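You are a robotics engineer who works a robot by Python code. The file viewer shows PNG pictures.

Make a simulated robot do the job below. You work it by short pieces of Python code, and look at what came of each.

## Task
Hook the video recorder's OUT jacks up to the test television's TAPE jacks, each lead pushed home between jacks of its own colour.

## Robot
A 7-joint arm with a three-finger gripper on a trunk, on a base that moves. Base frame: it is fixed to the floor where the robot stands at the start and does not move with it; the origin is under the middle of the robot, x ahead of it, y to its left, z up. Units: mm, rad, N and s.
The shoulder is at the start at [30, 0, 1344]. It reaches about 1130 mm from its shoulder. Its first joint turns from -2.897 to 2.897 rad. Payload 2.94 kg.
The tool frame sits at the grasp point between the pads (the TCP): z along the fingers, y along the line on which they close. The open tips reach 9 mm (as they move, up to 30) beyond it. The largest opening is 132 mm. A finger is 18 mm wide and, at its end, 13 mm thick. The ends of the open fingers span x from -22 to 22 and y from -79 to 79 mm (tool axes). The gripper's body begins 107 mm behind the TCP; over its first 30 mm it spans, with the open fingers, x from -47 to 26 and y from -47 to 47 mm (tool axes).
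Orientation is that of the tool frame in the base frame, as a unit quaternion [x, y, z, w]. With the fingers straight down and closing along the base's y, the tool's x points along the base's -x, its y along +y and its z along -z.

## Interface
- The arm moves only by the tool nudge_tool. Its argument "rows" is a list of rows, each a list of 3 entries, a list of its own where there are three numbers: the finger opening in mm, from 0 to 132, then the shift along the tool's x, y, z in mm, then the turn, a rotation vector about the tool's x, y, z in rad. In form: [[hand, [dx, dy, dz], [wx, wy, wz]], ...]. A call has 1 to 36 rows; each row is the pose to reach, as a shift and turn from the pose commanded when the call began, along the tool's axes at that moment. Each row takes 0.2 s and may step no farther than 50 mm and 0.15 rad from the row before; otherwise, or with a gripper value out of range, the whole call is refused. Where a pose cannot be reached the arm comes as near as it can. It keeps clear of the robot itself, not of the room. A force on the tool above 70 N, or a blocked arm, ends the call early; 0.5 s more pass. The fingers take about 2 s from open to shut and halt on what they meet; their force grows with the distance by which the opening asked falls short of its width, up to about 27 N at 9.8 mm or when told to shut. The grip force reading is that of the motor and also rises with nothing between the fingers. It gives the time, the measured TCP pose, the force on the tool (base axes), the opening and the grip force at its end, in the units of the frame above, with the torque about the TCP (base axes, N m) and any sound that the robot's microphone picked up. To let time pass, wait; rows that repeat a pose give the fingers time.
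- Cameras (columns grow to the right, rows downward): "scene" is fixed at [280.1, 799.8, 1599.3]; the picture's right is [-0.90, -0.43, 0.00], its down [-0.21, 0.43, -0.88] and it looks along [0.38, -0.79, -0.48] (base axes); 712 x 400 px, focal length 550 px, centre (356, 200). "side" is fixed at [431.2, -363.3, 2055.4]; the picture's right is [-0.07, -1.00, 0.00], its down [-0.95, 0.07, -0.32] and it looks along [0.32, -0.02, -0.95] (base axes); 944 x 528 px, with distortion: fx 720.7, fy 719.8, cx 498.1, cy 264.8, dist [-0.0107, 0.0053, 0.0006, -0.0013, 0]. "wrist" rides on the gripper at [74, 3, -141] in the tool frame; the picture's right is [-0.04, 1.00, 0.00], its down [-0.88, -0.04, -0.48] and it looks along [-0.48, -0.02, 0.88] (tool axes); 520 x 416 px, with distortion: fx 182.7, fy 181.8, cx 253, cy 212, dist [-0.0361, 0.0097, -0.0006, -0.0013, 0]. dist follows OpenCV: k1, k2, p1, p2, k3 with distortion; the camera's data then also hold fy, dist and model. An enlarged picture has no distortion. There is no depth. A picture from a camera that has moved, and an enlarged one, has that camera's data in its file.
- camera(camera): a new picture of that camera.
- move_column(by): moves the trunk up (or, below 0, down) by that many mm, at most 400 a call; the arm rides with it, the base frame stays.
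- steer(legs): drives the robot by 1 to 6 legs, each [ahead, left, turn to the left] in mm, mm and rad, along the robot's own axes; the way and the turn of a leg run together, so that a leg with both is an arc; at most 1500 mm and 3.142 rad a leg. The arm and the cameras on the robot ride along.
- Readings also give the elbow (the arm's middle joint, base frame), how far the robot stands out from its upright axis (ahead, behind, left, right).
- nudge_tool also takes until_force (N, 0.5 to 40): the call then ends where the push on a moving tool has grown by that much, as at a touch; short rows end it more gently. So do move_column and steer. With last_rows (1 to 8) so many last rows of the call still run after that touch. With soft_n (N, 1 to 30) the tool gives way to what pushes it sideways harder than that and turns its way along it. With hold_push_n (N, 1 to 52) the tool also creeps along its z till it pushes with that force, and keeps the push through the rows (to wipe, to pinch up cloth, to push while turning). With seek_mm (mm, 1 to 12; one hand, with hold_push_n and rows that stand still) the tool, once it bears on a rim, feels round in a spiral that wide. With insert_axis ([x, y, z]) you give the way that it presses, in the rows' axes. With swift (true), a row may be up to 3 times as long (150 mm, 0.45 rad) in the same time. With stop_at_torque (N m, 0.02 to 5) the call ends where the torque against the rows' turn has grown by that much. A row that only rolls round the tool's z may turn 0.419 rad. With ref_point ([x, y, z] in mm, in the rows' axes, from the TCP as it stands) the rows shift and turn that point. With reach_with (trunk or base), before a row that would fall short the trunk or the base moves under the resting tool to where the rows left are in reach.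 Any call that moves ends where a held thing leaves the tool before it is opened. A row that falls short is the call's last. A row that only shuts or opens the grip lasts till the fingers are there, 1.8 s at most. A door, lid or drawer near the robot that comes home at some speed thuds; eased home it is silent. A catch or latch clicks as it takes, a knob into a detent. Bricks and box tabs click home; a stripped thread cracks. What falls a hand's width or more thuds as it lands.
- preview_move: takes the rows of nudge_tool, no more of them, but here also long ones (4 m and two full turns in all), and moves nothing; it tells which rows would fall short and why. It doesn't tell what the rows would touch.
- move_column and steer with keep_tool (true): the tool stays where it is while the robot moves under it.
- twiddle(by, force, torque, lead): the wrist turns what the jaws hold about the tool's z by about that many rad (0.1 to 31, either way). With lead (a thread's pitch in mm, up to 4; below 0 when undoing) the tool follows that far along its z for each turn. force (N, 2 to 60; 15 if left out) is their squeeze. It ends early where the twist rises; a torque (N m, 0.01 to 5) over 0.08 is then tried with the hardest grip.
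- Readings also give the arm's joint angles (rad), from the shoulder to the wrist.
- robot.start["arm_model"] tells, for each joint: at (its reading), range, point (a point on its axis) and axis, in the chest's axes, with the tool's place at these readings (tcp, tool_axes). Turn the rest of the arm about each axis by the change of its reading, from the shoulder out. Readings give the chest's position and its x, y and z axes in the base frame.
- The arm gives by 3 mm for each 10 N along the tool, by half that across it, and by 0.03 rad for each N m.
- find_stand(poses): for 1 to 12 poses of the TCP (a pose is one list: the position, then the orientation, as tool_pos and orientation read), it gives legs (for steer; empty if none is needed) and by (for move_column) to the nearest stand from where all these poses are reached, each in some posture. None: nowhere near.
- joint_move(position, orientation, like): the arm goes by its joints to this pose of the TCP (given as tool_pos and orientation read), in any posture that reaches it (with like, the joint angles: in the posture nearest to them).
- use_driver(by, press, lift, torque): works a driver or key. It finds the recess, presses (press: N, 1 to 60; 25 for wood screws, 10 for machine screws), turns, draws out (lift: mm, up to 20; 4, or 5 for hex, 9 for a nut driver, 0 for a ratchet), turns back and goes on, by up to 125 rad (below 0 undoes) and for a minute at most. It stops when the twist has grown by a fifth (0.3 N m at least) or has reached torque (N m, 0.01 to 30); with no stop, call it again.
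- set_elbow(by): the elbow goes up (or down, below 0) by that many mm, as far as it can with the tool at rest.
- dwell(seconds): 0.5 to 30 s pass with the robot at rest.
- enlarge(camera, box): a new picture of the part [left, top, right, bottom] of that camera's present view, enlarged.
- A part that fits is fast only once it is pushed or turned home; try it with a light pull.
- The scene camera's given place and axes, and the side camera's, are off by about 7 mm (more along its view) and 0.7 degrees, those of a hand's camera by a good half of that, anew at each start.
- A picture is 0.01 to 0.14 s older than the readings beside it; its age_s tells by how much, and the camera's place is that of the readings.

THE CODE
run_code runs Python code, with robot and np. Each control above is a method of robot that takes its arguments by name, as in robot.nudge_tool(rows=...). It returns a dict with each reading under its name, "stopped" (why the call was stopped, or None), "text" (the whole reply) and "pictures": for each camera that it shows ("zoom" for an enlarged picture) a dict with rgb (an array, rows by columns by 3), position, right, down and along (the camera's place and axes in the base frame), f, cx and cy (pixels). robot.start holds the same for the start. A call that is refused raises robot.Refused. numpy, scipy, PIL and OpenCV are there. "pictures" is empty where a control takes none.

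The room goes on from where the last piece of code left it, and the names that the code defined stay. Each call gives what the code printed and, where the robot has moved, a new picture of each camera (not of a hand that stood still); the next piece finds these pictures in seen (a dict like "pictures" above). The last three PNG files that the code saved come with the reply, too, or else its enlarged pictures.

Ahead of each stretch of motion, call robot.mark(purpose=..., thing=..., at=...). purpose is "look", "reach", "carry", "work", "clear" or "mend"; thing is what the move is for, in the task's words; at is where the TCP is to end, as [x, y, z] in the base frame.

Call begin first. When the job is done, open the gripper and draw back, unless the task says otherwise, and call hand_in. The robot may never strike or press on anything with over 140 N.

Request:
begin()

```text
The code runs in /workdir/runs/start0.
clock: 0.0
tool_pos: [325.9, -416.9, 1219.1]
orientation: [0.0, 1.0, 0.0, 0.0]
ft_force: [0.6, 0.4, 0.7]
moment: [0.03, 0.01, 0.01]
gripper_width: 131.9
grasp_force: 0.0
joint angles: [0.955, 0.089, 0.461, 1.756, 0.0, 0.834, -0.955]
elbow: [129.2, -140.4, 1735.7]
trunk travel left (down, up): [-408.0, 132.0]
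robot x, y, heading: [-0.5, -1.6, -0.002]
stands out: [390.0, 270.0, 270.0, 504.0]
chest position: [4.1, -1.5, 1342.9]
chest axes: [[1.0, 0.0, -0.0026], [0.0, 1.0, 0.002], [0.0026, -0.002, 1.0]]
at 0 s; pictures: scene, wrist, side
```

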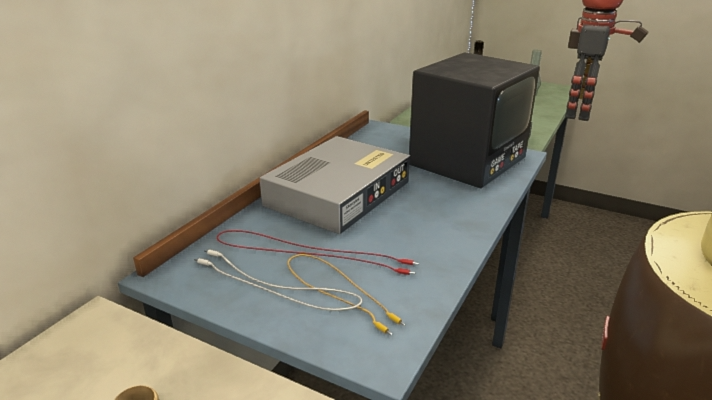

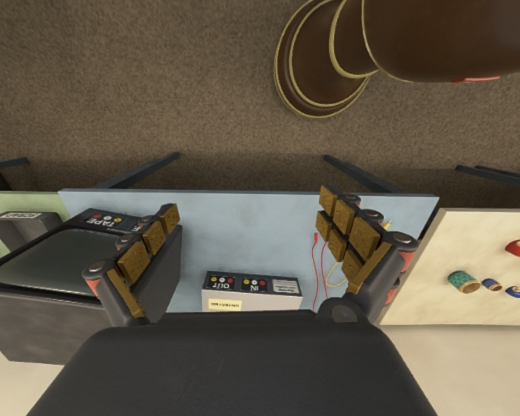

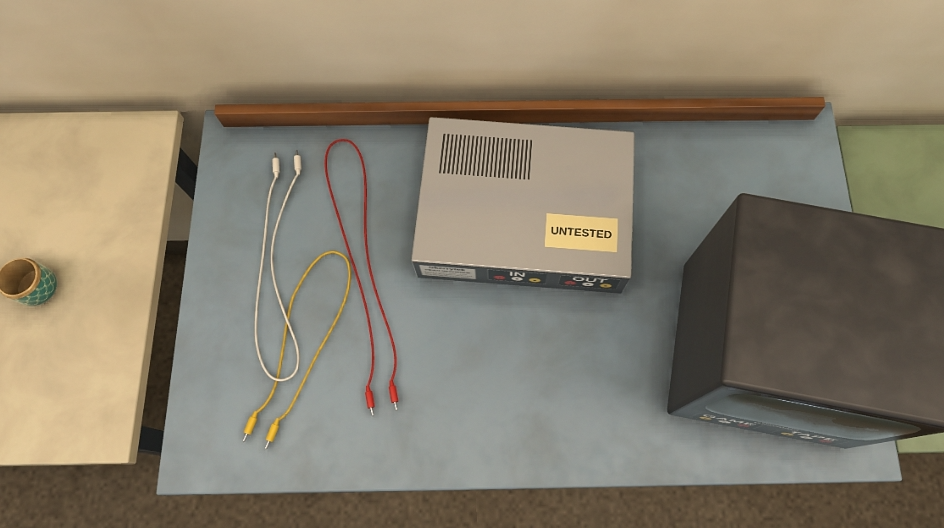

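```python
import json
print(robot.start.keys())
print(robot.start['text'])
print(robot.start['arm_model'])
for k,v in robot.start['pictures'].items():
    print(k,{a:(b if a!='rgb' else b.shape) for a,b in v.items()})
z1=robot.enlarge(camera='scene',box=[330,140,430,240])
z2=robot.enlarge(camera='scene',box=[470,115,550,195])
z3=robot.enlarge(camera='side',box=[470,245,640,315])
print(z1['text']); print({a:(b if a!='rgb' else b.shape) for a,b in z1['pictures']['zoom'].items()})
```

```text
dict_keys(['stopped', 'text', 'clock', 'tool_pos', 'orientation', 'ft_force', 'moment', 'gripper_width', 'grasp_force', 'joint angles', 'elbow', 'trunk travel left (down, up)', 'robot x, y, heading', 'stands out', 'chest position', 'chest axes', 'pictures', 'arm_model'])
clock: 0.0
tool_pos: [325.9, -416.9, 1219.1]
orientation: [0.0, 1.0, 0.0, 0.0]
ft_force: [0.6, 0.4, 0.7]
moment: [0.03, 0.01, 0.01]
gripper_width: 131.9
grasp_force: 0.0
joint angles: [0.955, 0.089, 0.461, 1.756, 0.0, 0.834, -0.955]
elbow: [129.2, -140.4, 1735.7]
trunk travel left (down, up): [-408.0, 132.0]
robot x, y, heading: [-0.5, -1.6, -0.002]
stands out: [390.0, 270.0, 270.0, 504.0]
chest position: [4.1, -1.5, 1342.9]
chest axes: [[1.0, 0.0, -0.0026], [0.0, 1.0, 0.002], [0.0026, -0.002, 1.0]]
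{'at': [0.95487, 0.08831, 0.46129, 1.75667, 0.0007, 0.83357, -0.95539], 'range': [[-2.86234, 2.86234], [-1.46608, 2.05949], [-0.45379, 1.65806], [0.03491, 2.56563], [-2.86234, 2.86234], [-2.00713, 2.00713], [-3.00197, 3.00197]], 'point': [[27.0, 2.3, -176.9], [26.6, 2.6, 1.1], [37.4, -13.0, 223.9], [124.9, -137.0, 393.3], [197.8, -239.8, 335.9], [318.5, -410.1, 148.2], [318.8, -410.3, 78.2]], 'axis': [[0.0026, -0.002, -1.0], [0.8162, 0.5777, 0.001], [0.8162, 0.5777, 0.001], [0.8162, 0.5777, 0.001], [0.4301, -0.6066, -0.6687], [0.8165, 0.5773, 0.0015], [0.004, -0.003, -1.0]], 'slides': [False, False, False, False, False, False, False], 'tcp': [319.6, -410.9, -119.8], 'tool_axes': [[-1.0, -0.0001, -0.004], [0.0, 1.0, -0.003], [0.004, -0.003, -1.0]]}
scene {'position': array([ 280.1,  799.8, 1599.3]), 'right': array([-0.9005, -0.4348,  0.    ]), 'down': array([-0.2069,  0.4287, -0.8794]), 'along': array([ 0.3823, -0.792 , -0.476 ]), 'f': 549.5, 'cx': 356.0, 'cy': 200.0, 'age_s': 0.119, 'rgb': (400, 712, 3)}
wrist {'position': array([ 250.3, -413.3, 1360.3]), 'right': array([ 4.330e-02,  9.991e-01, -4.000e-04]), 'down': array([ 0.8795, -0.0378,  0.4745]), 'along': array([ 0.4739, -0.0209, -0.8803]), 'f': 182.7, 'cx': 253.0, 'cy': 212.0, 'fy': 181.8, 'dist': array([-0.0361,  0.0097, -0.0006, -0.0013,  0.    ]), 'model': 'radial', 'age_s': 0.122, 'rgb': (416, 520, 3)}
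side {'position': array([ 431.2, -363.3, 2055.4]), 'right': array([-0.0703, -0.9975,  0.    ]), 'down': array([-0.9457,  0.0667, -0.3182]), 'along': array([ 0.3175, -0.0224, -0.948 ]), 'f': 720.7, 'cx': 498.1, 'cy': 264.8, 'fy': 719.8, 'dist': array([-0.0107,  0.0053,  0.0006, -0.0013,  0.    ]), 'model': 'radial', 'age_s': 0.119, 'rgb': (528, 944, 3)}
4.00 times; it has an f, cx and cy of its own
{'position': array([ 280.1,  799.8, 1599.3]), 'right': array([-0.9005, -0.4348,  0.    ]), 'down': array([-0.2069,  0.4287, -0.8794]), 'along': array([ 0.3823, -0.792 , -0.476 ]), 'f': 2198.0, 'cx': 260.0, 'cy': 240.0, 'age_s': 0.119, 'rgb': (400, 712, 3)}
at 0 s; pictures: 002_zoom.png, 003_zoom.png, 004_zoom.png
```

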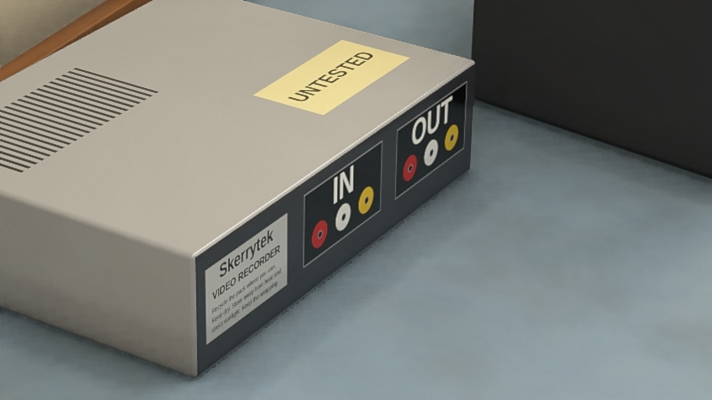

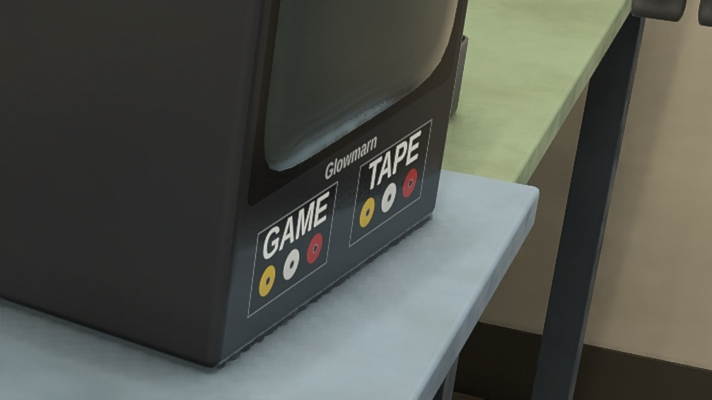

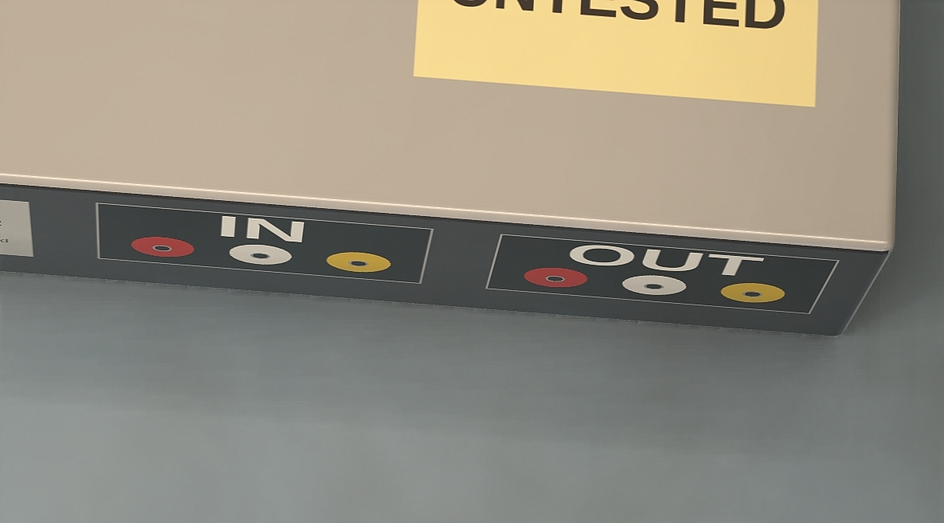

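```python
z4=robot.enlarge(camera='side',box=[680,385,850,465])
z5=robot.enlarge(camera='side',box=[220,365,420,465])
z6=robot.enlarge(camera='side',box=[240,125,380,205])
```

```text
at 0 s; pictures: 005_zoom.png, 006_zoom.png, 007_zoom.png
```

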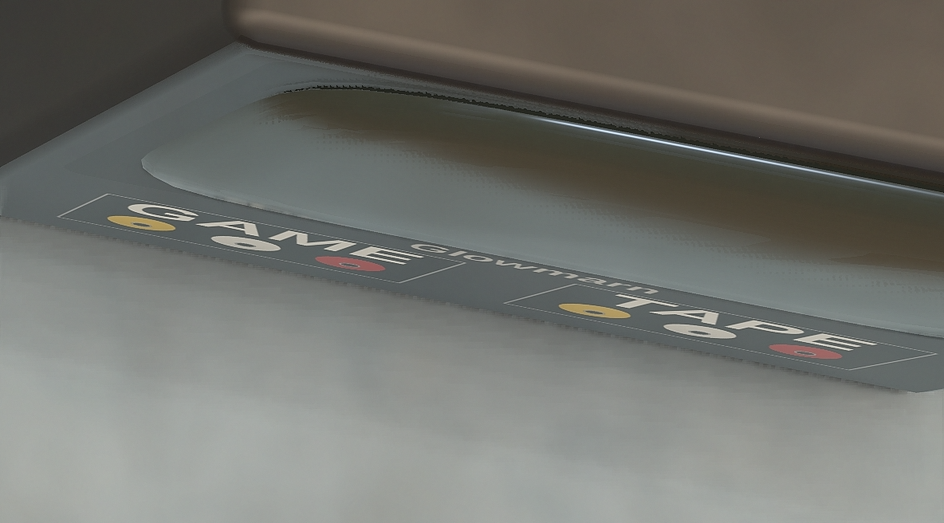

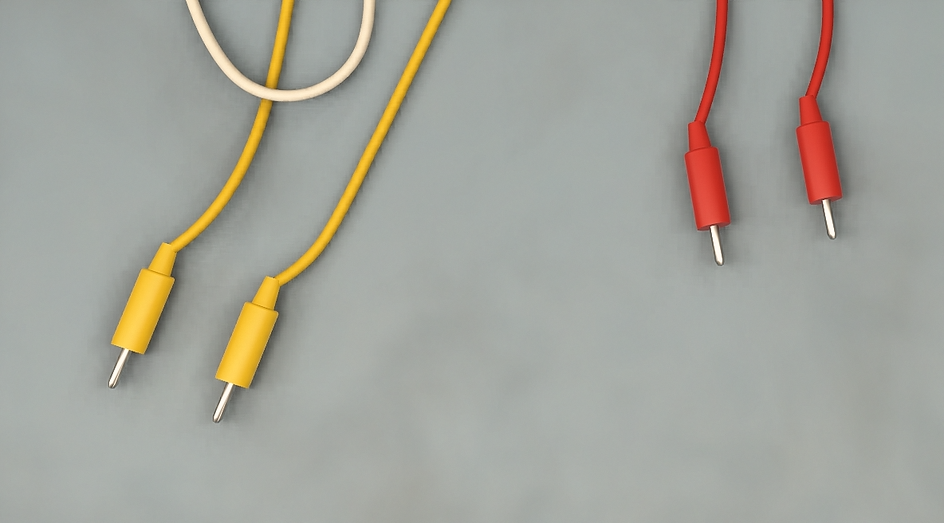

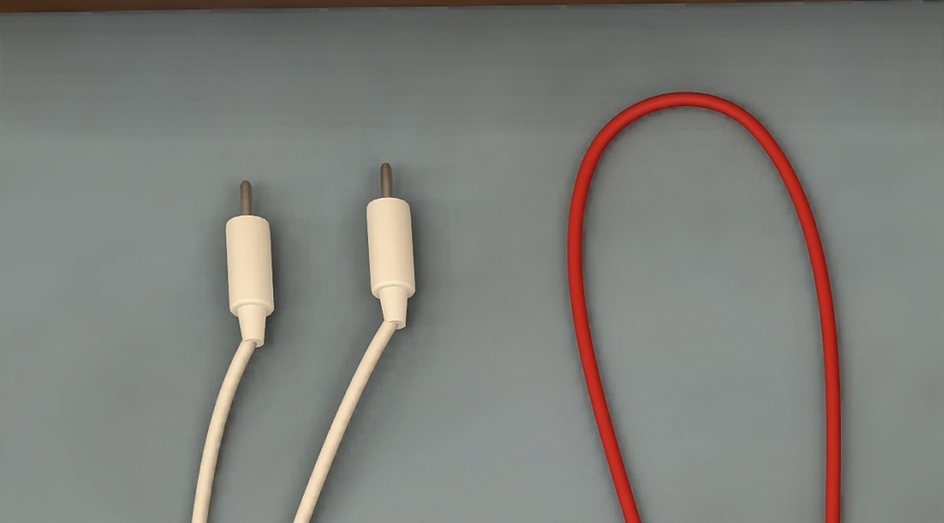

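```python
z7=robot.enlarge(camera='scene',box=[340,245,440,345])
z8=robot.enlarge(camera='scene',box=[180,225,280,285])
z9=robot.enlarge(camera='wrist',box=[50,180,310,320])
```

```text
at 0 s; pictures: 008_zoom.png, 009_zoom.png, 010_zoom.png
```

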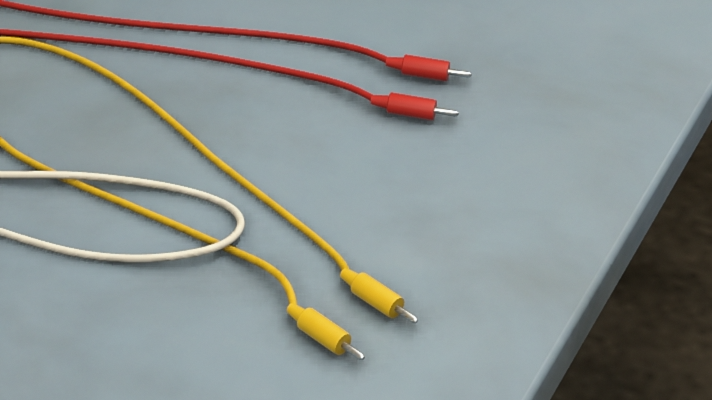

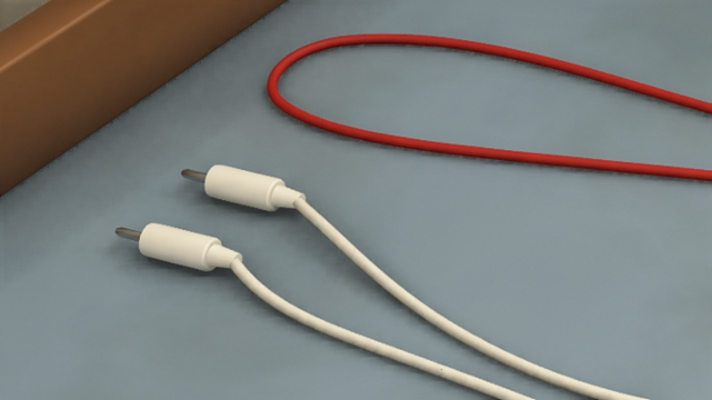

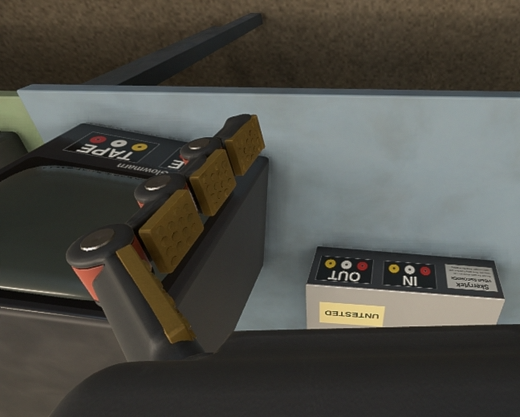

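```python
import cv2
from scipy.spatial.transform import Rotation as R
from PIL import Image
np.set_printoptions(precision=2,suppress=True,linewidth=160)
def P(z): return z['pictures']['zoom']
def ray(c,uv):
    fx=c['f']; fy=c.get('fy',fx)
    if 'dist' in c and c['dist'] is not None:
        K=np.array([[fx,0,c['cx']],[0,fy,c['cy']],[0,0,1.]])
        p=cv2.undistortPoints(np.array([[uv]],float),K,np.array(c['dist'],float))[0,0]
    else: p=np.array([(uv[0]-c['cx'])/fx,(uv[1]-c['cy'])/fy])
    d=c['right']*p[0]+c['down']*p[1]+c['along']
    return np.array(c['position'],float),d/np.linalg.norm(d)
def proj(c,X):
    v=np.array(X,float)-c['position']; p=np.array([v@c['right'],v@c['down'],v@c['along']])
    fx=c['f']; fy=c.get('fy',fx)
    if 'dist' in c and c['dist'] is not None:
        K=np.array([[fx,0,c['cx']],[0,fy,c['cy']],[0,0,1.]])
        return cv2.projectPoints(p[None],np.zeros(3),np.zeros(3),K,np.array(c['dist'],float))[0][0,0]
    return np.array([c['cx']+fx*p[0]/p[2],c['cy']+fy*p[1]/p[2]])
def tri(obs):
    A=np.zeros((3,3));b=np.zeros(3);rs=[ray(c,uv) for c,uv in obs]
    for o,d in rs:
        M=np.eye(3)-np.outer(d,d);A+=M;b+=M@o
    X=np.linalg.solve(A,b)
    return X,np.array([np.linalg.norm(np.cross(X-o,d)) for o,d in rs])
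def onz(c,uv,z):
    o,d=ray(c,uv); return o+d*(z-o[2])/d[2]
for z in (z1,z2,z3,z4,z5,z6,z7,z8,z9): print({a:b for a,b in P(z).items() if a in('f','fy','cx','cy','dist')})
pts={'OUTr':[(P(z1),(410,168)),(P(z3),(555,278.5)),(P(z9),(362,266))],
'OUTw':[(P(z1),(431,152.5)),(P(z3),(654,286)),(P(z9),(346,264.5))],
'OUTy':[(P(z1),(451.5,137.5)),(P(z3),(752.5,293.5)),(P(z9),(330,263))],
'INr':[(P(z1),(319.5,234.5)),(P(z3),(162,247)),(P(z9),(425,270.5))],
'TAPEy':[(P(z2),(367,212)),(P(z4),(594,312)),(P(z9),(139.5,147))],
'TAPEw':[(P(z2),(389,197.5)),(P(z4),(699,332)),(P(z9),(118,143))],
'TAPEr':[(P(z2),(410,183)),(P(z4),(805,352.5)),(P(z9),(97.5,139))],
'GAMEy':[(P(z2),(267,281)),(P(z4),(140,224))],
'R1tip':[(P(z7),(459,113)),(P(z5),(720,265))],
'R2tip':[(P(z7),(471,74)),(P(z5),(833,239))],
'Y1tip':[(P(z7),(364,358)),(P(z5),(111,388))],
'Y2tip':[(P(z7),(417,321)),(P(z5),(215,422))],
'W1tip':[(P(z8),(116,231)),(P(z6),(245,181))],
'W2tip':[(P(z8),(181,173)),(P(z6),(385,163))],
}
for k,v in pts.items(): print(k,*tri(v), tri(v[:2])[0])
```

```text
{'f': 2198.0, 'cx': 260.0, 'cy': 240.0}
{'f': 2747.5, 'cx': -414.0, 'cy': 425.0}
{'f': 3998.8, 'cx': 155.6, 'cy': 177.0}
{'f': 3971.1, 'cx': -1004.4, 'cy': -624.5}
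{'f': 3400.6, 'cx': 1312.3, 'cy': -448.2}
{'f': 4695.4, 'cx': 1697.7, 'cy': 913.4}
{'f': 2198.0, 'cx': 220.0, 'cy': -180.0}
{'f': 3663.3, 'cx': 1196.0, 'cy': -166.7}
{'f': 355.7, 'cx': 406.8, 'cy': 131.3}
OUTr [ 786.49 -514.48  893.76] [8.93 8.36 6.48] [ 785.09 -507.4   898.89]
OUTw [ 781.94 -544.17  893.66] [9.31 8.22 6.48] [ 780.75 -537.03  898.97]
OUTy [ 777.33 -573.7   893.61] [9.62 8.05 6.53] [ 776.36 -566.46  899.11]
INr [ 805.05 -396.41  892.52] [8.05 8.46 6.65] [ 802.93 -389.44  898.27]
TAPEy [ 512.67 -826.1   899.56] [11.36  6.82  5.18] [ 514.5  -821.91  902.76]
TAPEw [ 504.75 -855.04  899.59] [11.5   6.57  5.72] [ 506.83 -850.47  902.83]
TAPEr [ 497.04 -883.42  899.63] [11.75  6.5   5.73] [ 499.26 -879.08  903.05]
GAMEy [ 547.58 -697.83  901.41] [8.36 8.36] [ 547.58 -697.83  901.41]
R1tip [ 591.46 -168.    865.21] [6.21 6.21] [ 591.46 -168.    865.21]
R2tip [ 598.06 -207.01  865.04] [6.66 6.66] [ 598.06 -207.01  865.04]
Y1tip [563.94  39.83 865.27] [5.52 5.52] [563.94  39.83 865.27]
Y2tip [550.31   4.02 865.33] [5.7 5.7] [550.31   4.02 865.33]
W1tip [1081.53    4.71  862.36] [3.63 3.63] [1081.53    4.71  862.36]
W2tip [1084.9   -34.56  862.03] [3.88 3.88] [1084.9   -34.56  862.03]
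at 0 s; pictures: none, as the robot has not moved
```

```python
g1=robot.enlarge(camera='scene',box=[540,0,670,130])
g2=robot.enlarge(camera='scene',box=[555,60,615,127])
g3=robot.enlarge(camera='wrist',box=[300,170,430,310])
```

```text
at 0 s; pictures: 011_zoom.png, 012_zoom.png, 013_zoom.png
```

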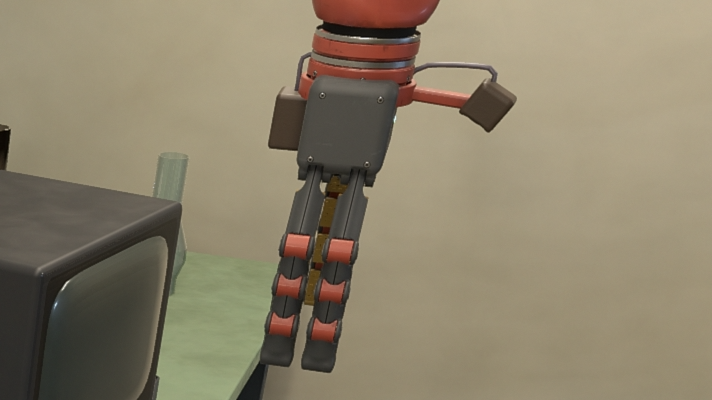

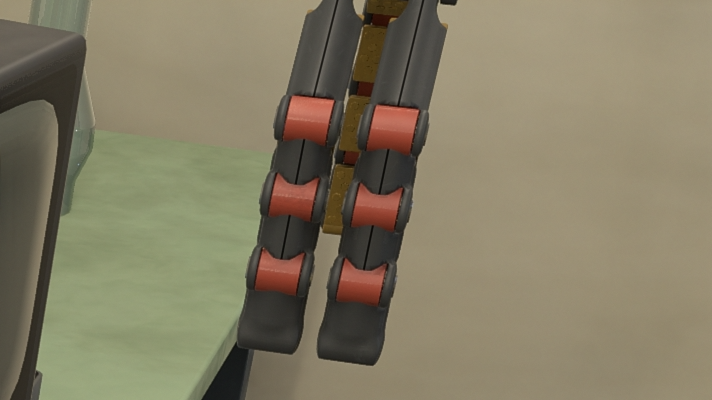

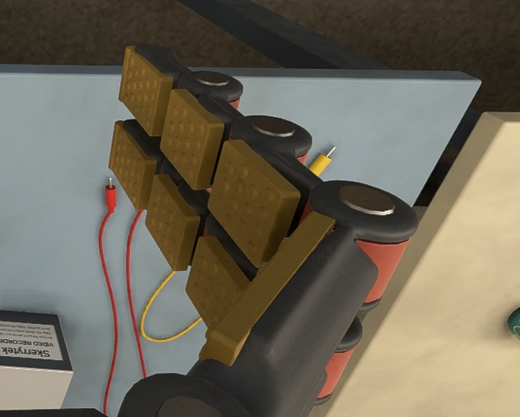

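```python
S0=robot.start['pictures']
def zoom(cam,c,X,half):
    u,v=proj(c,X); H,W=c['rgb'].shape[:2]
    hw=half; hh=half*H/W
    return P(robot.enlarge(camera=cam,box=[float(max(0,u-hw)),float(max(0,v-hh)),float(min(W,u+hw)),float(min(H,v+hh))]))
def save(name,imgs,cols=None,scale=1):
    imgs=[i['rgb'] if isinstance(i,dict) else i for i in imgs]
    cols=cols or len(imgs); H=max(i.shape[0] for i in imgs); W=max(i.shape[1] for i in imgs)
    rows=(len(imgs)+cols-1)//cols; o=np.zeros((H*rows,W*cols,3),np.uint8)
    for k,i in enumerate(imgs): o[(k//cols)*H:(k//cols)*H+i.shape[0],(k%cols)*W:(k%cols)*W+i.shape[1]]=i
    if scale!=1: o=cv2.resize(o,None,fx=scale,fy=scale,interpolation=cv2.INTER_CUBIC)
    Image.fromarray(o).save(name)
wa=P(robot.enlarge(camera='wrist',box=[195,245,285,317]))
wb=P(robot.enlarge(camera='wrist',box=[52,180,142,252]))
wc=P(robot.enlarge(camera='wrist',box=[305,180,445,292]))
save('a.png',[wa,wb,wc],cols=3)
```

```text
at 0 s; pictures: a.png
```

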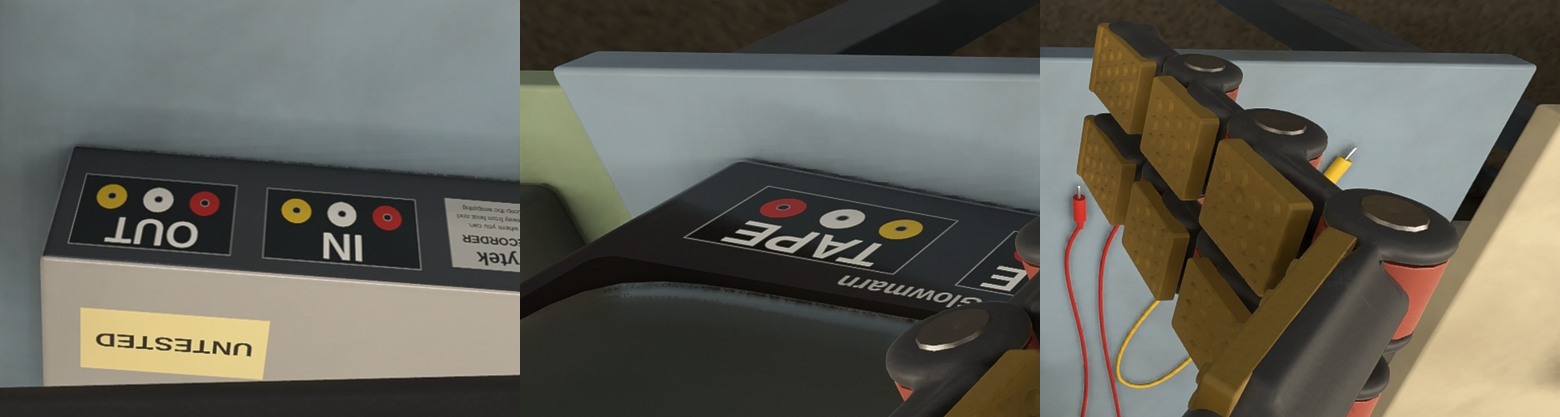

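```python
def blob(c,uv,rad=45,tol=45,seed_off=None):
    im=cv2.GaussianBlur(c['rgb'],(0,0),0.7).astype(float); u,v=int(round(uv[0])),int(round(uv[1]))
    H,W=im.shape[:2]
    x0,x1,y0,y1=max(0,u-rad),min(W,u+rad),max(0,v-rad),min(H,v+rad)
    sub=im[y0:y1,x0:x1]
    r=sub[...,0]
    loc=r[max(0,v-y0-7):v-y0+8,max(0,u-x0-12):u-x0+13]
    hi=np.percentile(loc,80); lo=np.percentile(r,25)
    m=(r>(hi+lo)/2).astype(np.uint8)
    from scipy import ndimage as ni
    m=ni.binary_fill_holes(m); lab,n=ni.label(m); l=lab[v-y0,u-x0]
    if l==0: return np.array(uv,float),0
    ys,xs=np.nonzero(lab==l)
    return np.array([xs.mean()+x0+0.5,ys.mean()+y0+0.5]),len(xs)
J={'OUTr':[(P(z1),(410,168)),(P(z3),(555,278.5)),(wa,(204,203))],
'OUTw':[(P(z1),(431,152.5)),(P(z3),(654,286)),(wa,(158,200))],
'OUTy':[(P(z1),(451.5,137.5)),(P(z3),(752.5,293.5)),(wa,(112,196))],
'INr':[(P(z1),(319.5,234.5)),(P(z3),(162,247)),(wa,(387,218))],
'INw':[(P(z1),(343,217)),(P(z3),(260,255)),(wa,(342,214))],
'INy':[(P(z1),(366,200)),(P(z3),(359,263)),(wa,(296,211))],
'TAPEy':[(P(z2),(367,212)),(P(z4),(594,312)),(wb,(381,229))],
'TAPEw':[(P(z2),(389,197.5)),(P(z4),(699,332)),(wb,(322,218))],
'TAPEr':[(P(z2),(410,183)),(P(z4),(805,352.5)),(wb,(263,208))],
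'GAMEy':[(P(z2),(267,281)),(P(z4),(140,224))],
'GAMEw':[(P(z2),(291,264)),(P(z4),(245,244))],
'GAMEr':[(P(z2),(315,248)),(P(z4),(350,264))]}
for k,v in J.items():
    print(k,[(np.round(blob(c,uv)[0]-uv,1),blob(c,uv)[1]) for c,uv in v])
def ez(cam,u,v,h=30):
    return P(robot.enlarge(camera=cam,box=[u-h,v-h*0.56,u+h,v+h*0.56]))
cs=[ez('scene',120,284),ez('scene',545,153),ez('scene',498,90),ez('scene',413,72),ez('scene',260,180),ez('scene',337,137)]
ds=[ez('side',204,112),ez('side',900,480),ez('side',722,382),ez('side',742,195),ez('side',430,118),ez('side',634,132)]
save('a.png',cs,cols=2); save('b.png',ds,cols=2)
```

```text
OUTr [(array([-0.1, -0.1]), 263), (array([ 0.7, -1.1]), 946), (array([0.6, 0.8]), 566)]
OUTw [(array([0.1, 0. ]), 256), (array([ 0.2, -0.9]), 961), (array([0.4, 0.1]), 579)]
OUTy [(array([-0.,  0.]), 238), (array([ 0.3, -0.8]), 956), (array([-0. ,  0.5]), 577)]
INr [(array([ 0.1, -0.3]), 305), (array([ 0.7, -0. ]), 947), (array([0.2, 0.1]), 548)]
INw [(array([ 0.2, -0.1]), 295), (array([ 0.4, -0.5]), 931), (array([0.1, 0.5]), 551)]
INy [(array([0. , 0.1]), 289), (array([-0.4, -0.9]), 966), (array([ 0.5, -0. ]), 563)]
TAPEy [(array([0.2, 0.4]), 289), (array([ 0.9, -1.1]), 597), (array([-0.2,  0.5]), 659)]
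TAPEw [(array([-0.2,  0.1]), 279), (array([ 0.7, -0.8]), 600), (array([0.3, 0.9]), 674)]
TAPEr [(array([-0.1,  0.1]), 261), (array([ 0.7, -0.9]), 610), (array([0.1, 0.3]), 678)]
GAMEy [(array([0.1, 0. ]), 331), (array([ 1.4, -0.8]), 578)]
GAMEw [(array([0.2, 0.4]), 325), (array([ 0.9, -0.6]), 592)]
GAMEr [(array([-0.4,  0.4]), 305), (array([ 0.2, -0.4]), 584)]
at 0 s; pictures: a.png, b.png
```

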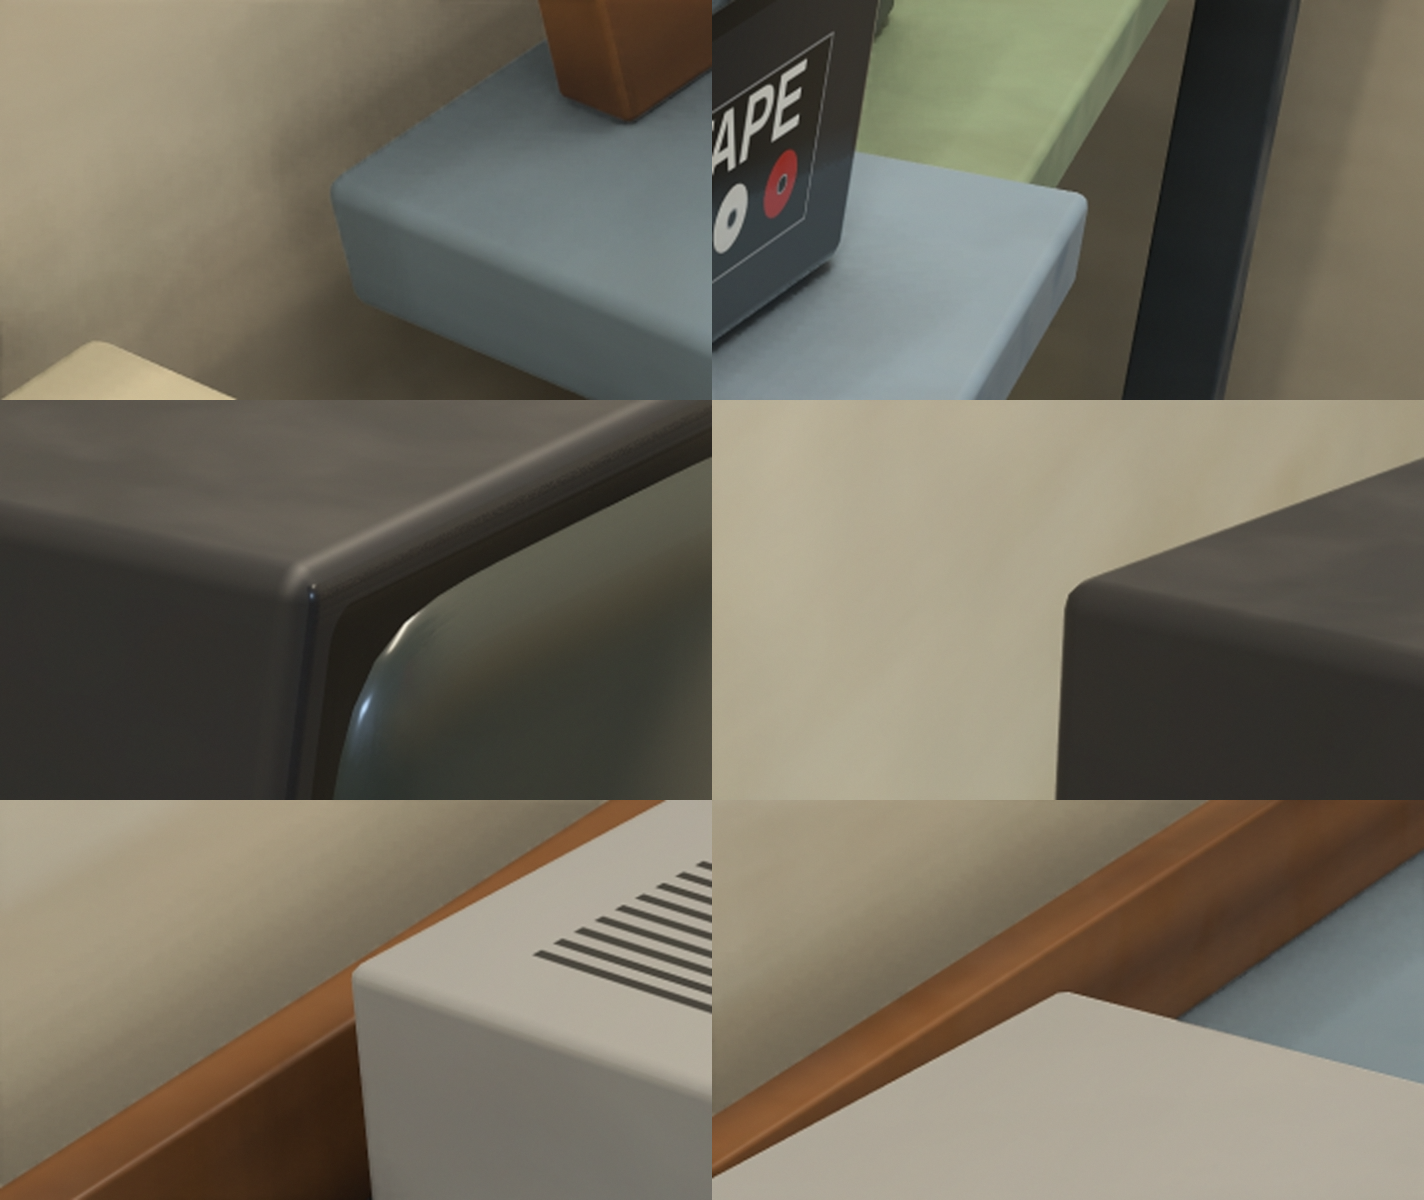

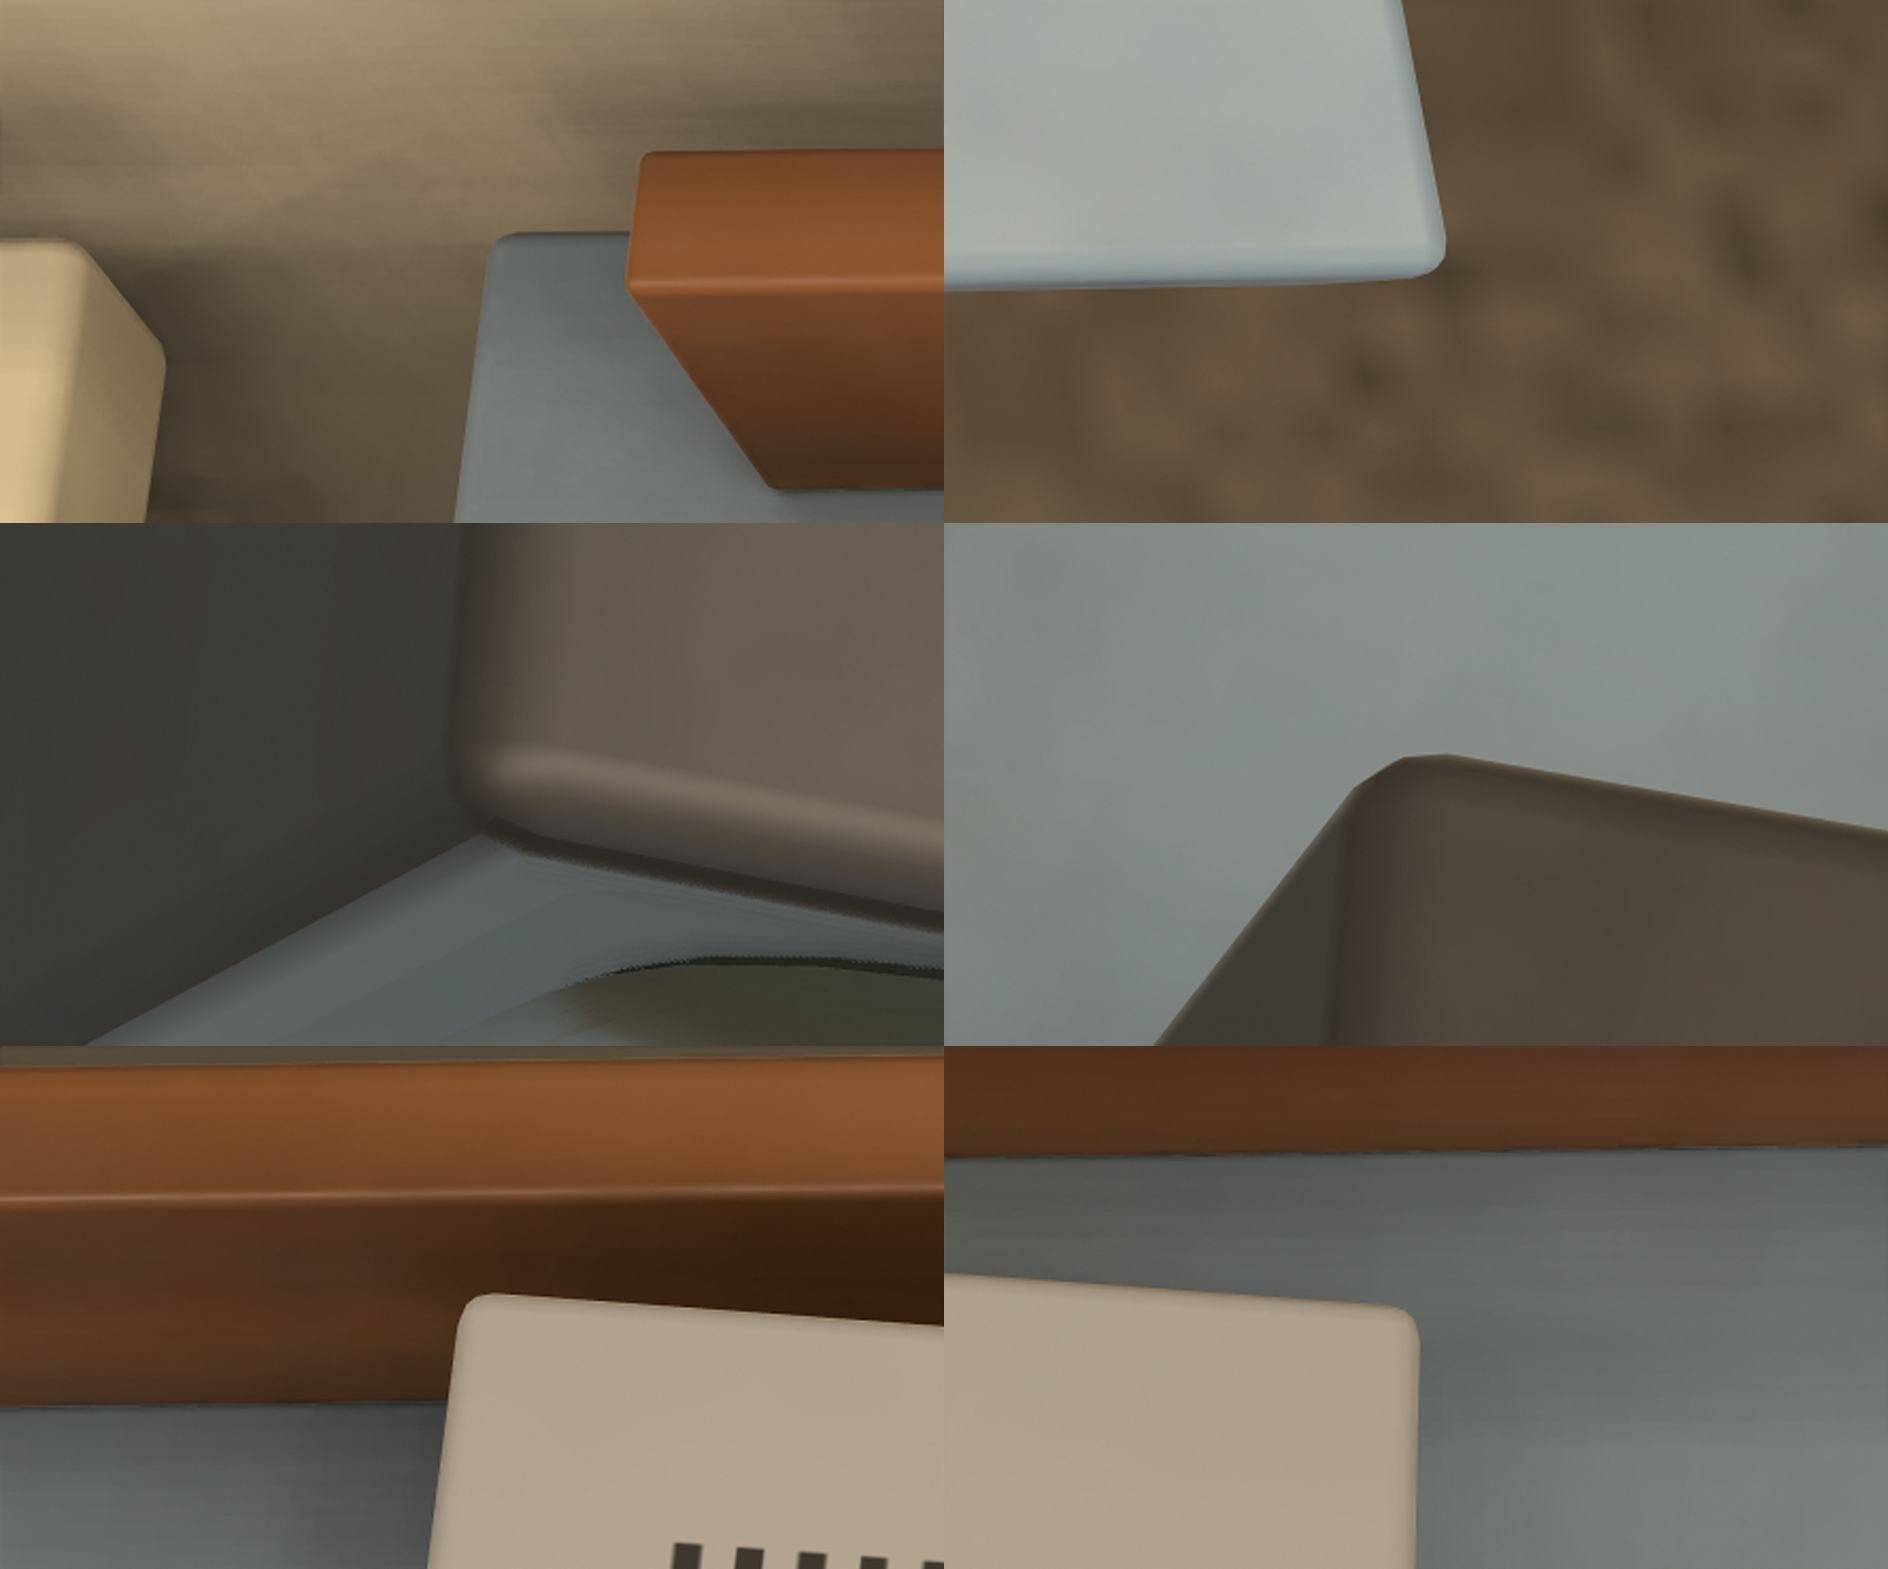

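```python
from scipy.optimize import least_squares
def pose_of(r): return (np.array(r['tool_pos'],float),R.from_quat(r['orientation']).as_matrix())
T0=pose_of(robot.start)
def camname(c):
    p=np.array(c['position'])
    if np.linalg.norm(p-S0['scene']['position'])<1: return 'scene'
    if np.linalg.norm(p-S0['side']['position'])<1: return 'side'
    return 'wrist'
CAL={'scene':np.zeros(6),'side':np.zeros(6),'wrist':np.zeros(6)}
def fix(c,cal=None):
    cal=(cal or CAL)[camname(c)]
    M=np.stack([c['right'],c['down'],c['along']],1); U,_,Vt=np.linalg.svd(M); M=U@Vt
    M2=M@R.from_rotvec(cal[:3]).as_matrix()
    d=dict(c); d['position']=np.array(c['position'])+M@cal[3:]; d['right'],d['down'],d['along']=M2.T
    return d
OBS=[]  # (name,cam,uv,sigma,toolpose or None)
for k,v in J.items():
    for c,uv in v: OBS.append((k,c,blob(c,uv)[0],0.5,None))
for k in ['R1tip','R2tip','Y1tip','Y2tip','W1tip','W2tip']:
    for c,uv in pts[k]: OBS.append((k,c,np.array(uv,float),1.5,None))
OBS+= [('R2tip',wc,np.array([38.5,185.5]),1.0,None),('Y2tip',wc,np.array([316.,147.5]),1.0,None)]
def add(k,l,s,T=None):
    for c,uv in l: OBS.append((k,c,np.array(uv,float),s,T))
add('rail',[(cs[0],(630,122)),(ds[0],(772,489))],5)
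add('tabFR',[(cs[1],(372,198)),(ds[1],(490,262))],6); add('tabFR',[(wb,(35,69))],2)
add('tvFL',[(cs[2],(312,185)),(ds[2],(497,305))],8)
add('tvBL',[(cs[3],(362,188)),(ds[3],(445,252))],10)
add('vBL',[(cs[4],(355,169)),(ds[4],(470,255))],5)
add('vBR',[(cs[5],(352,192)),(ds[5],(468,268))],5)
add('lab1',[(P(z1),(326,114.5)),(P(z3),(413.5,76.5))],1.5)
add('lab2',[(P(z1),(409,57.5)),(P(z3),(815,106.5))],1.5)
add('lab1',[(wa,(270,321))],1.5);add('lab2',[(wa,(80,307.5))],1.5)
TP={'fa':((22,66,9),1),'fb':((4,66,9),1),'fc':((-4,66,9),1),'fd':((-22,66,9),1),'ta':((9,-66,9),1),'tb':((-9,-66,9),1),'e1':((-13,77,9),1.5),'e2':((13,77,9),1.5)}
add('fa',[(wc,(59,25))],2,T0);add('fb',[(wc,(49.5,88))],2,T0);add('fc',[(wc,(47,116))],2,T0);add('fd',[(wc,(37,167))],2,T0)
add('ta',[(P(z9),(257,115))],1.5,T0);add('tb',[(P(z9),(265,150))],1.5,T0)
add('e1',[(P(g2),(268,351))],2,T0);add('e2',[(P(g2),(348,363))],2,T0)
LEVEL=[(['OUTr','OUTw','OUTy','INr','INw','INy'],0.1),(['TAPEy','TAPEw','TAPEr','GAMEy','GAMEw','GAMEr'],0.1),(['R1tip','R2tip','Y1tip','Y2tip','W1tip','W2tip'],0.5),(['vBL','vBR','lab1','lab2'],1)]
WP={}
PT={}
def norm_uv(c,uv):
    fx=c['f']; fy=c.get('fy',fx)
    if 'dist' in c:
        K=np.array([[fx,0,c['cx']],[0,fy,c['cy']],[0,0,1.]])
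        return cv2.undistortPoints(np.array([[uv]],float),K,np.array(c['dist'],float))[0,0]
    return np.array([(uv[0]-c['cx'])/fx,(uv[1]-c['cy'])/fy])
def BA(verbose=True):
    names=sorted({o[0] for o in OBS}); idx={n:i for i,n in enumerate(names)}
    X0=[]
    for n in names:
        if n in PT: X0.append(PT[n])
        elif n in TP: X0.append(np.array(TP[n][0],float))
        else: X0.append(tri([(fix(o[1]),o[2]) for o in OBS if o[0]==n])[0])
    cn=['scene','side','wrist']
    ci=np.array([cn.index(camname(o[1])) for o in OBS]); pi=np.array([idx[o[0]] for o in OBS])
    Ms=[]
    for o in OBS:
        M=np.stack([o[1]['right'],o[1]['down'],o[1]['along']],1); U,_,Vt=np.linalg.svd(M); Ms.append(U@Vt)
    Ms=np.array(Ms); Ps=np.array([o[1]['position'] for o in OBS]); uv=np.array([norm_uv(o[1],o[2]) for o in OBS]); w=np.array([o[1]['f']/o[3] for o in OBS])
    TR=np.array([np.eye(3) if o[4] is None else o[4][1] for o in OBS]); TT=np.array([np.zeros(3) if o[4] is None else o[4][0] for o in OBS])
    def res(x,parts=False):
        cal=x[:18].reshape(3,6); X=x[18:].reshape(-1,3)
        Xw=np.einsum('nij,nj->ni',TR,X[pi])+TT
        v=np.einsum('nji,nj->ni',Ms,Xw-Ps)-cal[ci,3:]
        v=np.einsum('nji,nj->ni',R.from_rotvec(cal[:,:3]).as_matrix()[ci],v)
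        r=(v[:,:2]/v[:,2:]-uv)*w[:,None]
        if parts: return r
        out=[r.ravel(),cal[0]/[.009,.009,.009,6,6,10],cal[1]/[.009,.009,.009,6,6,10],cal[2]/[.005,.005,.005,3.5,3.5,5]]
        for n,(p,s) in TP.items():
            if n in idx: out.append((X[idx[n]]-p)/s)
        for n,(p,s) in WP.items():
            if n in idx: out.append((X[idx[n]]-p)/s)
        for ns,s in LEVEL:
            z=np.array([X[idx[n],2] for n in ns if n in idx]); out.append((z-z.mean())/s)
        return np.concatenate(out)
    x0=np.concatenate([np.concatenate([CAL[c] for c in cn]),np.ravel(X0)])
    s=least_squares(res,x0,x_scale='jac',loss='soft_l1',f_scale=2)
    for i,c in enumerate(cn): CAL[c]=s.x[6*i:6*i+6]
    cov=np.linalg.inv(s.jac.T@s.jac); sd=np.sqrt(np.diag(cov))
    for n in names: PT[n]=s.x[18:].reshape(-1,3)[idx[n]]
    r=res(s.x,True)
    if verbose:
        for i,c in enumerate(cn): print(c,np.degrees(CAL[c][:3]),CAL[c][3:],'sd',np.degrees(sd[6*i:6*i+3]),sd[6*i+3:6*i+6])
        for n in names:
            if verbose is True or n in verbose: print(n,PT[n],sd[18:].reshape(-1,3)[idx[n]],np.linalg.norm(r[pi==idx[n]],axis=1))
    print('cost',s.cost,len(OBS))
BA()
```

```text
scene [-0.17  0.34  0.44] [-0.6  -1.3  -3.72] sd [0.1  0.17 0.11] [4.01 2.44 7.16]
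side [-0.07  0.08  0.15] [ 3.47 -7.66  3.75] sd [0.2  0.16 0.18] [3.08 4.25 4.3 ]
wrist [-0.16  0.01 -0.18] [ 4.58 -3.1  -2.45] sd [0.13 0.17 0.17] [0.8  0.66 1.15]
GAMEr [ 530.26 -764.54  892.42] [2.31 2.98 2.73] [0.23 0.1 ]
GAMEw [ 538.08 -735.65  892.42] [2.28 2.82 2.73] [0.18 0.07]
GAMEy [ 545.94 -706.62  892.41] [2.26 2.67 2.73] [0.22 0.09]
INr [ 803.93 -396.88  893.26] [3.24 1.89 2.69] [0.16 0.16 0.66]
INw [ 799.35 -426.33  893.27] [3.24 1.9  2.69] [0.2  0.23 0.5 ]
INy [ 794.77 -455.9   893.27] [3.24 1.92 2.69] [0.12 0.11 0.31]
OUTr [ 785.57 -515.15  893.28] [3.26 2.03 2.7 ] [0.21 0.15 0.27]
OUTw [ 780.96 -544.71  893.28] [3.27 2.11 2.7 ] [0.01 0.11 0.31]
OUTy [ 776.4  -574.25  893.28] [3.28 2.2  2.7 ] [0.02 0.15 0.44]
R1tip [ 593.25 -173.42  858.26] [2.08 1.91 2.89] [0.2  0.08]
R2tip [ 599.31 -212.93  858.04] [2.09 1.79 2.88] [0.76 0.41 1.82]
TAPEr [ 496.38 -889.64  892.42] [2.46 3.71 2.73] [0.22 0.1  0.33]
TAPEw [ 504.21 -860.68  892.42] [2.42 3.53 2.73] [0.23 0.1  0.15]
TAPEy [ 512.   -831.89  892.41] [2.38 3.35 2.73] [0.1  0.32 0.63]
W1tip [1086.29   -2.89  858.39] [4.9  3.63 2.94] [0.27 0.25]
W2tip [1089.2   -42.27  858.31] [4.92 3.48 2.94] [0.09 0.07]
Y1tip [566.96  35.48 858.2 ] [2.15 2.75 2.91] [0.34 0.16]
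Y2tip [553.16   0.18 858.67] [2.05 2.58 2.91] [ 0.61  1.54 32.06]
e1 [-13.29  76.73   8.14] [0.99 1.47 1.15] [0.28]
e2 [12.48 76.81  8.38] [0.98 1.47 1.14] [0.25]
fa [21.66 65.77  8.96] [0.66 0.67 0.93] [0.19]
fb [ 4.21 65.82  9.17] [0.69 0.67 0.91] [0.17]
fc [-3.9  66.1   9.02] [0.71 0.67 0.9 ] [0.07]
fd [-20.83  65.85   9.77] [0.85 0.68 0.98] [0.73]
lab1 [ 835.15 -473.43  943.42] [3.51 2.04 2.59] [1.45 0.61 0.43]
lab2 [ 817.59 -590.56  943.14] [3.54 2.32 2.61] [0.47 0.15 0.13]
rail [1150.16   96.17  853.36] [5.35 4.26 3.25] [0.07 0.05]
ta [  8.94 -65.66   9.14] [0.74 0.81 0.92] [0.24]
tabFR [  428.99 -1018.73   849.14] [2.63 4.72 3.44] [0.16 0.26 0.48]
tb [ -9.65 -65.91   8.68] [0.81 0.79 0.92] [0.54]
tvBL [ 814.69 -725.28 1158.69] [3.89 3.19 3.24] [0.14 0.05]
tvFL [ 560.55 -658.97 1156.07] [2.29 2.59 2.48] [0.45 0.16]
vBL [1089.26 -296.27  943.13] [4.98 2.72 2.67] [0.08 0.04]
vBR [1034.65 -647.74  943.05] [5.03 2.94 2.75] [0.23 0.07]
cost 86.57872113787565 74
at 0 s; pictures: none, as the robot has not moved
```

```python
OBS=[(('Y1tip',)+o[1:]) if (o[0]=='Y2tip' and o[1] is wc) else o for o in OBS]
BA(['OUTw','TAPEw','Y1tip','W1tip','W2tip','rail'])
ZA=PT['W1tip'][2]
c=fix(P(z5))
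tip=onz(c,(720.5,265.5),ZA); fl=onz(c,(697.5,229),ZA); fr=onz(c,(731,223),ZA); bl=onz(c,(684,154),ZA); br=onz(c,(718,148),ZA); e=onz(c,(696,122),ZA)
n=np.linalg.norm
print('pin',n(tip-(fl+fr)/2),'dia',n(fl-fr),'body',n((fl+fr-bl-br)/2),'relief',n((bl+br)/2-e))
c=fix(S0['side'])
red=[(369,386),(373,355),(367,315),(352,260),(335,205),(326,170),(329,148),(342,140),(357,148),(365,180),(366,230),(374,280),(390,330),(396,360),(393,381)]
X=np.array([onz(c,p,ZA-5) for p in red]); print('red len',n(np.diff(X,axis=0),axis=1).sum())
wh=[(277,177),(268,200),(263,250),(256,310),(258,350),(270,375),(284,380),(296,370),(297,345),(283,310),(273,270),(277,220),(290,190),(298,174)]
X=np.array([onz(c,p,ZA-5) for p in wh]); print('white len',n(np.diff(X,axis=0),axis=1).sum())
ye=[(256,412),(272,395),(282,355),(289,305),(305,273),(325,255),(338,252),(349,265),(345,300),(322,345),(300,385),(287,412),(278,419)]
X=np.array([onz(c,p,ZA-5) for p in ye]); print('yellow len',n(np.diff(X,axis=0),axis=1).sum())
print('table FL',onz(c,(157,494),851),'BL',onz(c,(204,111),851))
for a,b in (('INr','OUTy'),('GAMEy','TAPEr')):
    d=PT[a]-PT[b]; print(a,np.degrees(np.arctan2(d[1],d[0]))-90)
q1=ez('side',340,265,40); q2=ez('side',285,335,70); q3=ez('scene',305,258,40); q4=ez('side',382,398,40)
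save('a.png',[q1,q2,q3,q4],cols=2)
```

```text
scene [-0.21  0.4   0.41] [-0.7  -0.83 -2.45] sd [0.1  0.16 0.11] [3.98 2.38 7.02]
side [0.11 0.26 0.17] [-1.06 -1.5   6.48] sd [0.18 0.15 0.18] [2.62 3.56 4.1 ]
wrist [ 0.07  0.21 -0.09] [ 3.73 -2.18 -3.22] sd [0.11 0.15 0.16] [0.73 0.62 1.11]
OUTw [ 778.79 -543.46  892.57] [3.15 1.97 2.58] [0.08 0.02 0.06]
TAPEw [ 502.19 -858.4   892.04] [2.32 3.21 2.61] [0.17 0.18 0.21]
W1tip [1084.31   -3.2   857.07] [4.81 3.6  2.83] [0.15 0.12]
W2tip [1087.2   -42.48  857.  ] [4.82 3.45 2.83] [0.02 0.01]
Y1tip [565.89  35.08 856.93] [2.11 2.71 2.79] [0.24 0.03 0.2 ]
rail [1148.26   95.6   851.83] [5.26 4.2  3.15] [0.08 0.05]
cost 6.2411646886827485 74
pin 13.8107339933417 dia 11.677654532840686 body 26.609827732705348 relief 10.37983361794453
red len 964.8006013877703
white len 799.891607511199
yellow len 644.6798864043512
table FL [495.38 170.56 851.  ] BL [1185.96  135.    851.  ]
INr -8.862992218167705
GAMEy -15.203377867531131
at 0 s; pictures: a.png
```

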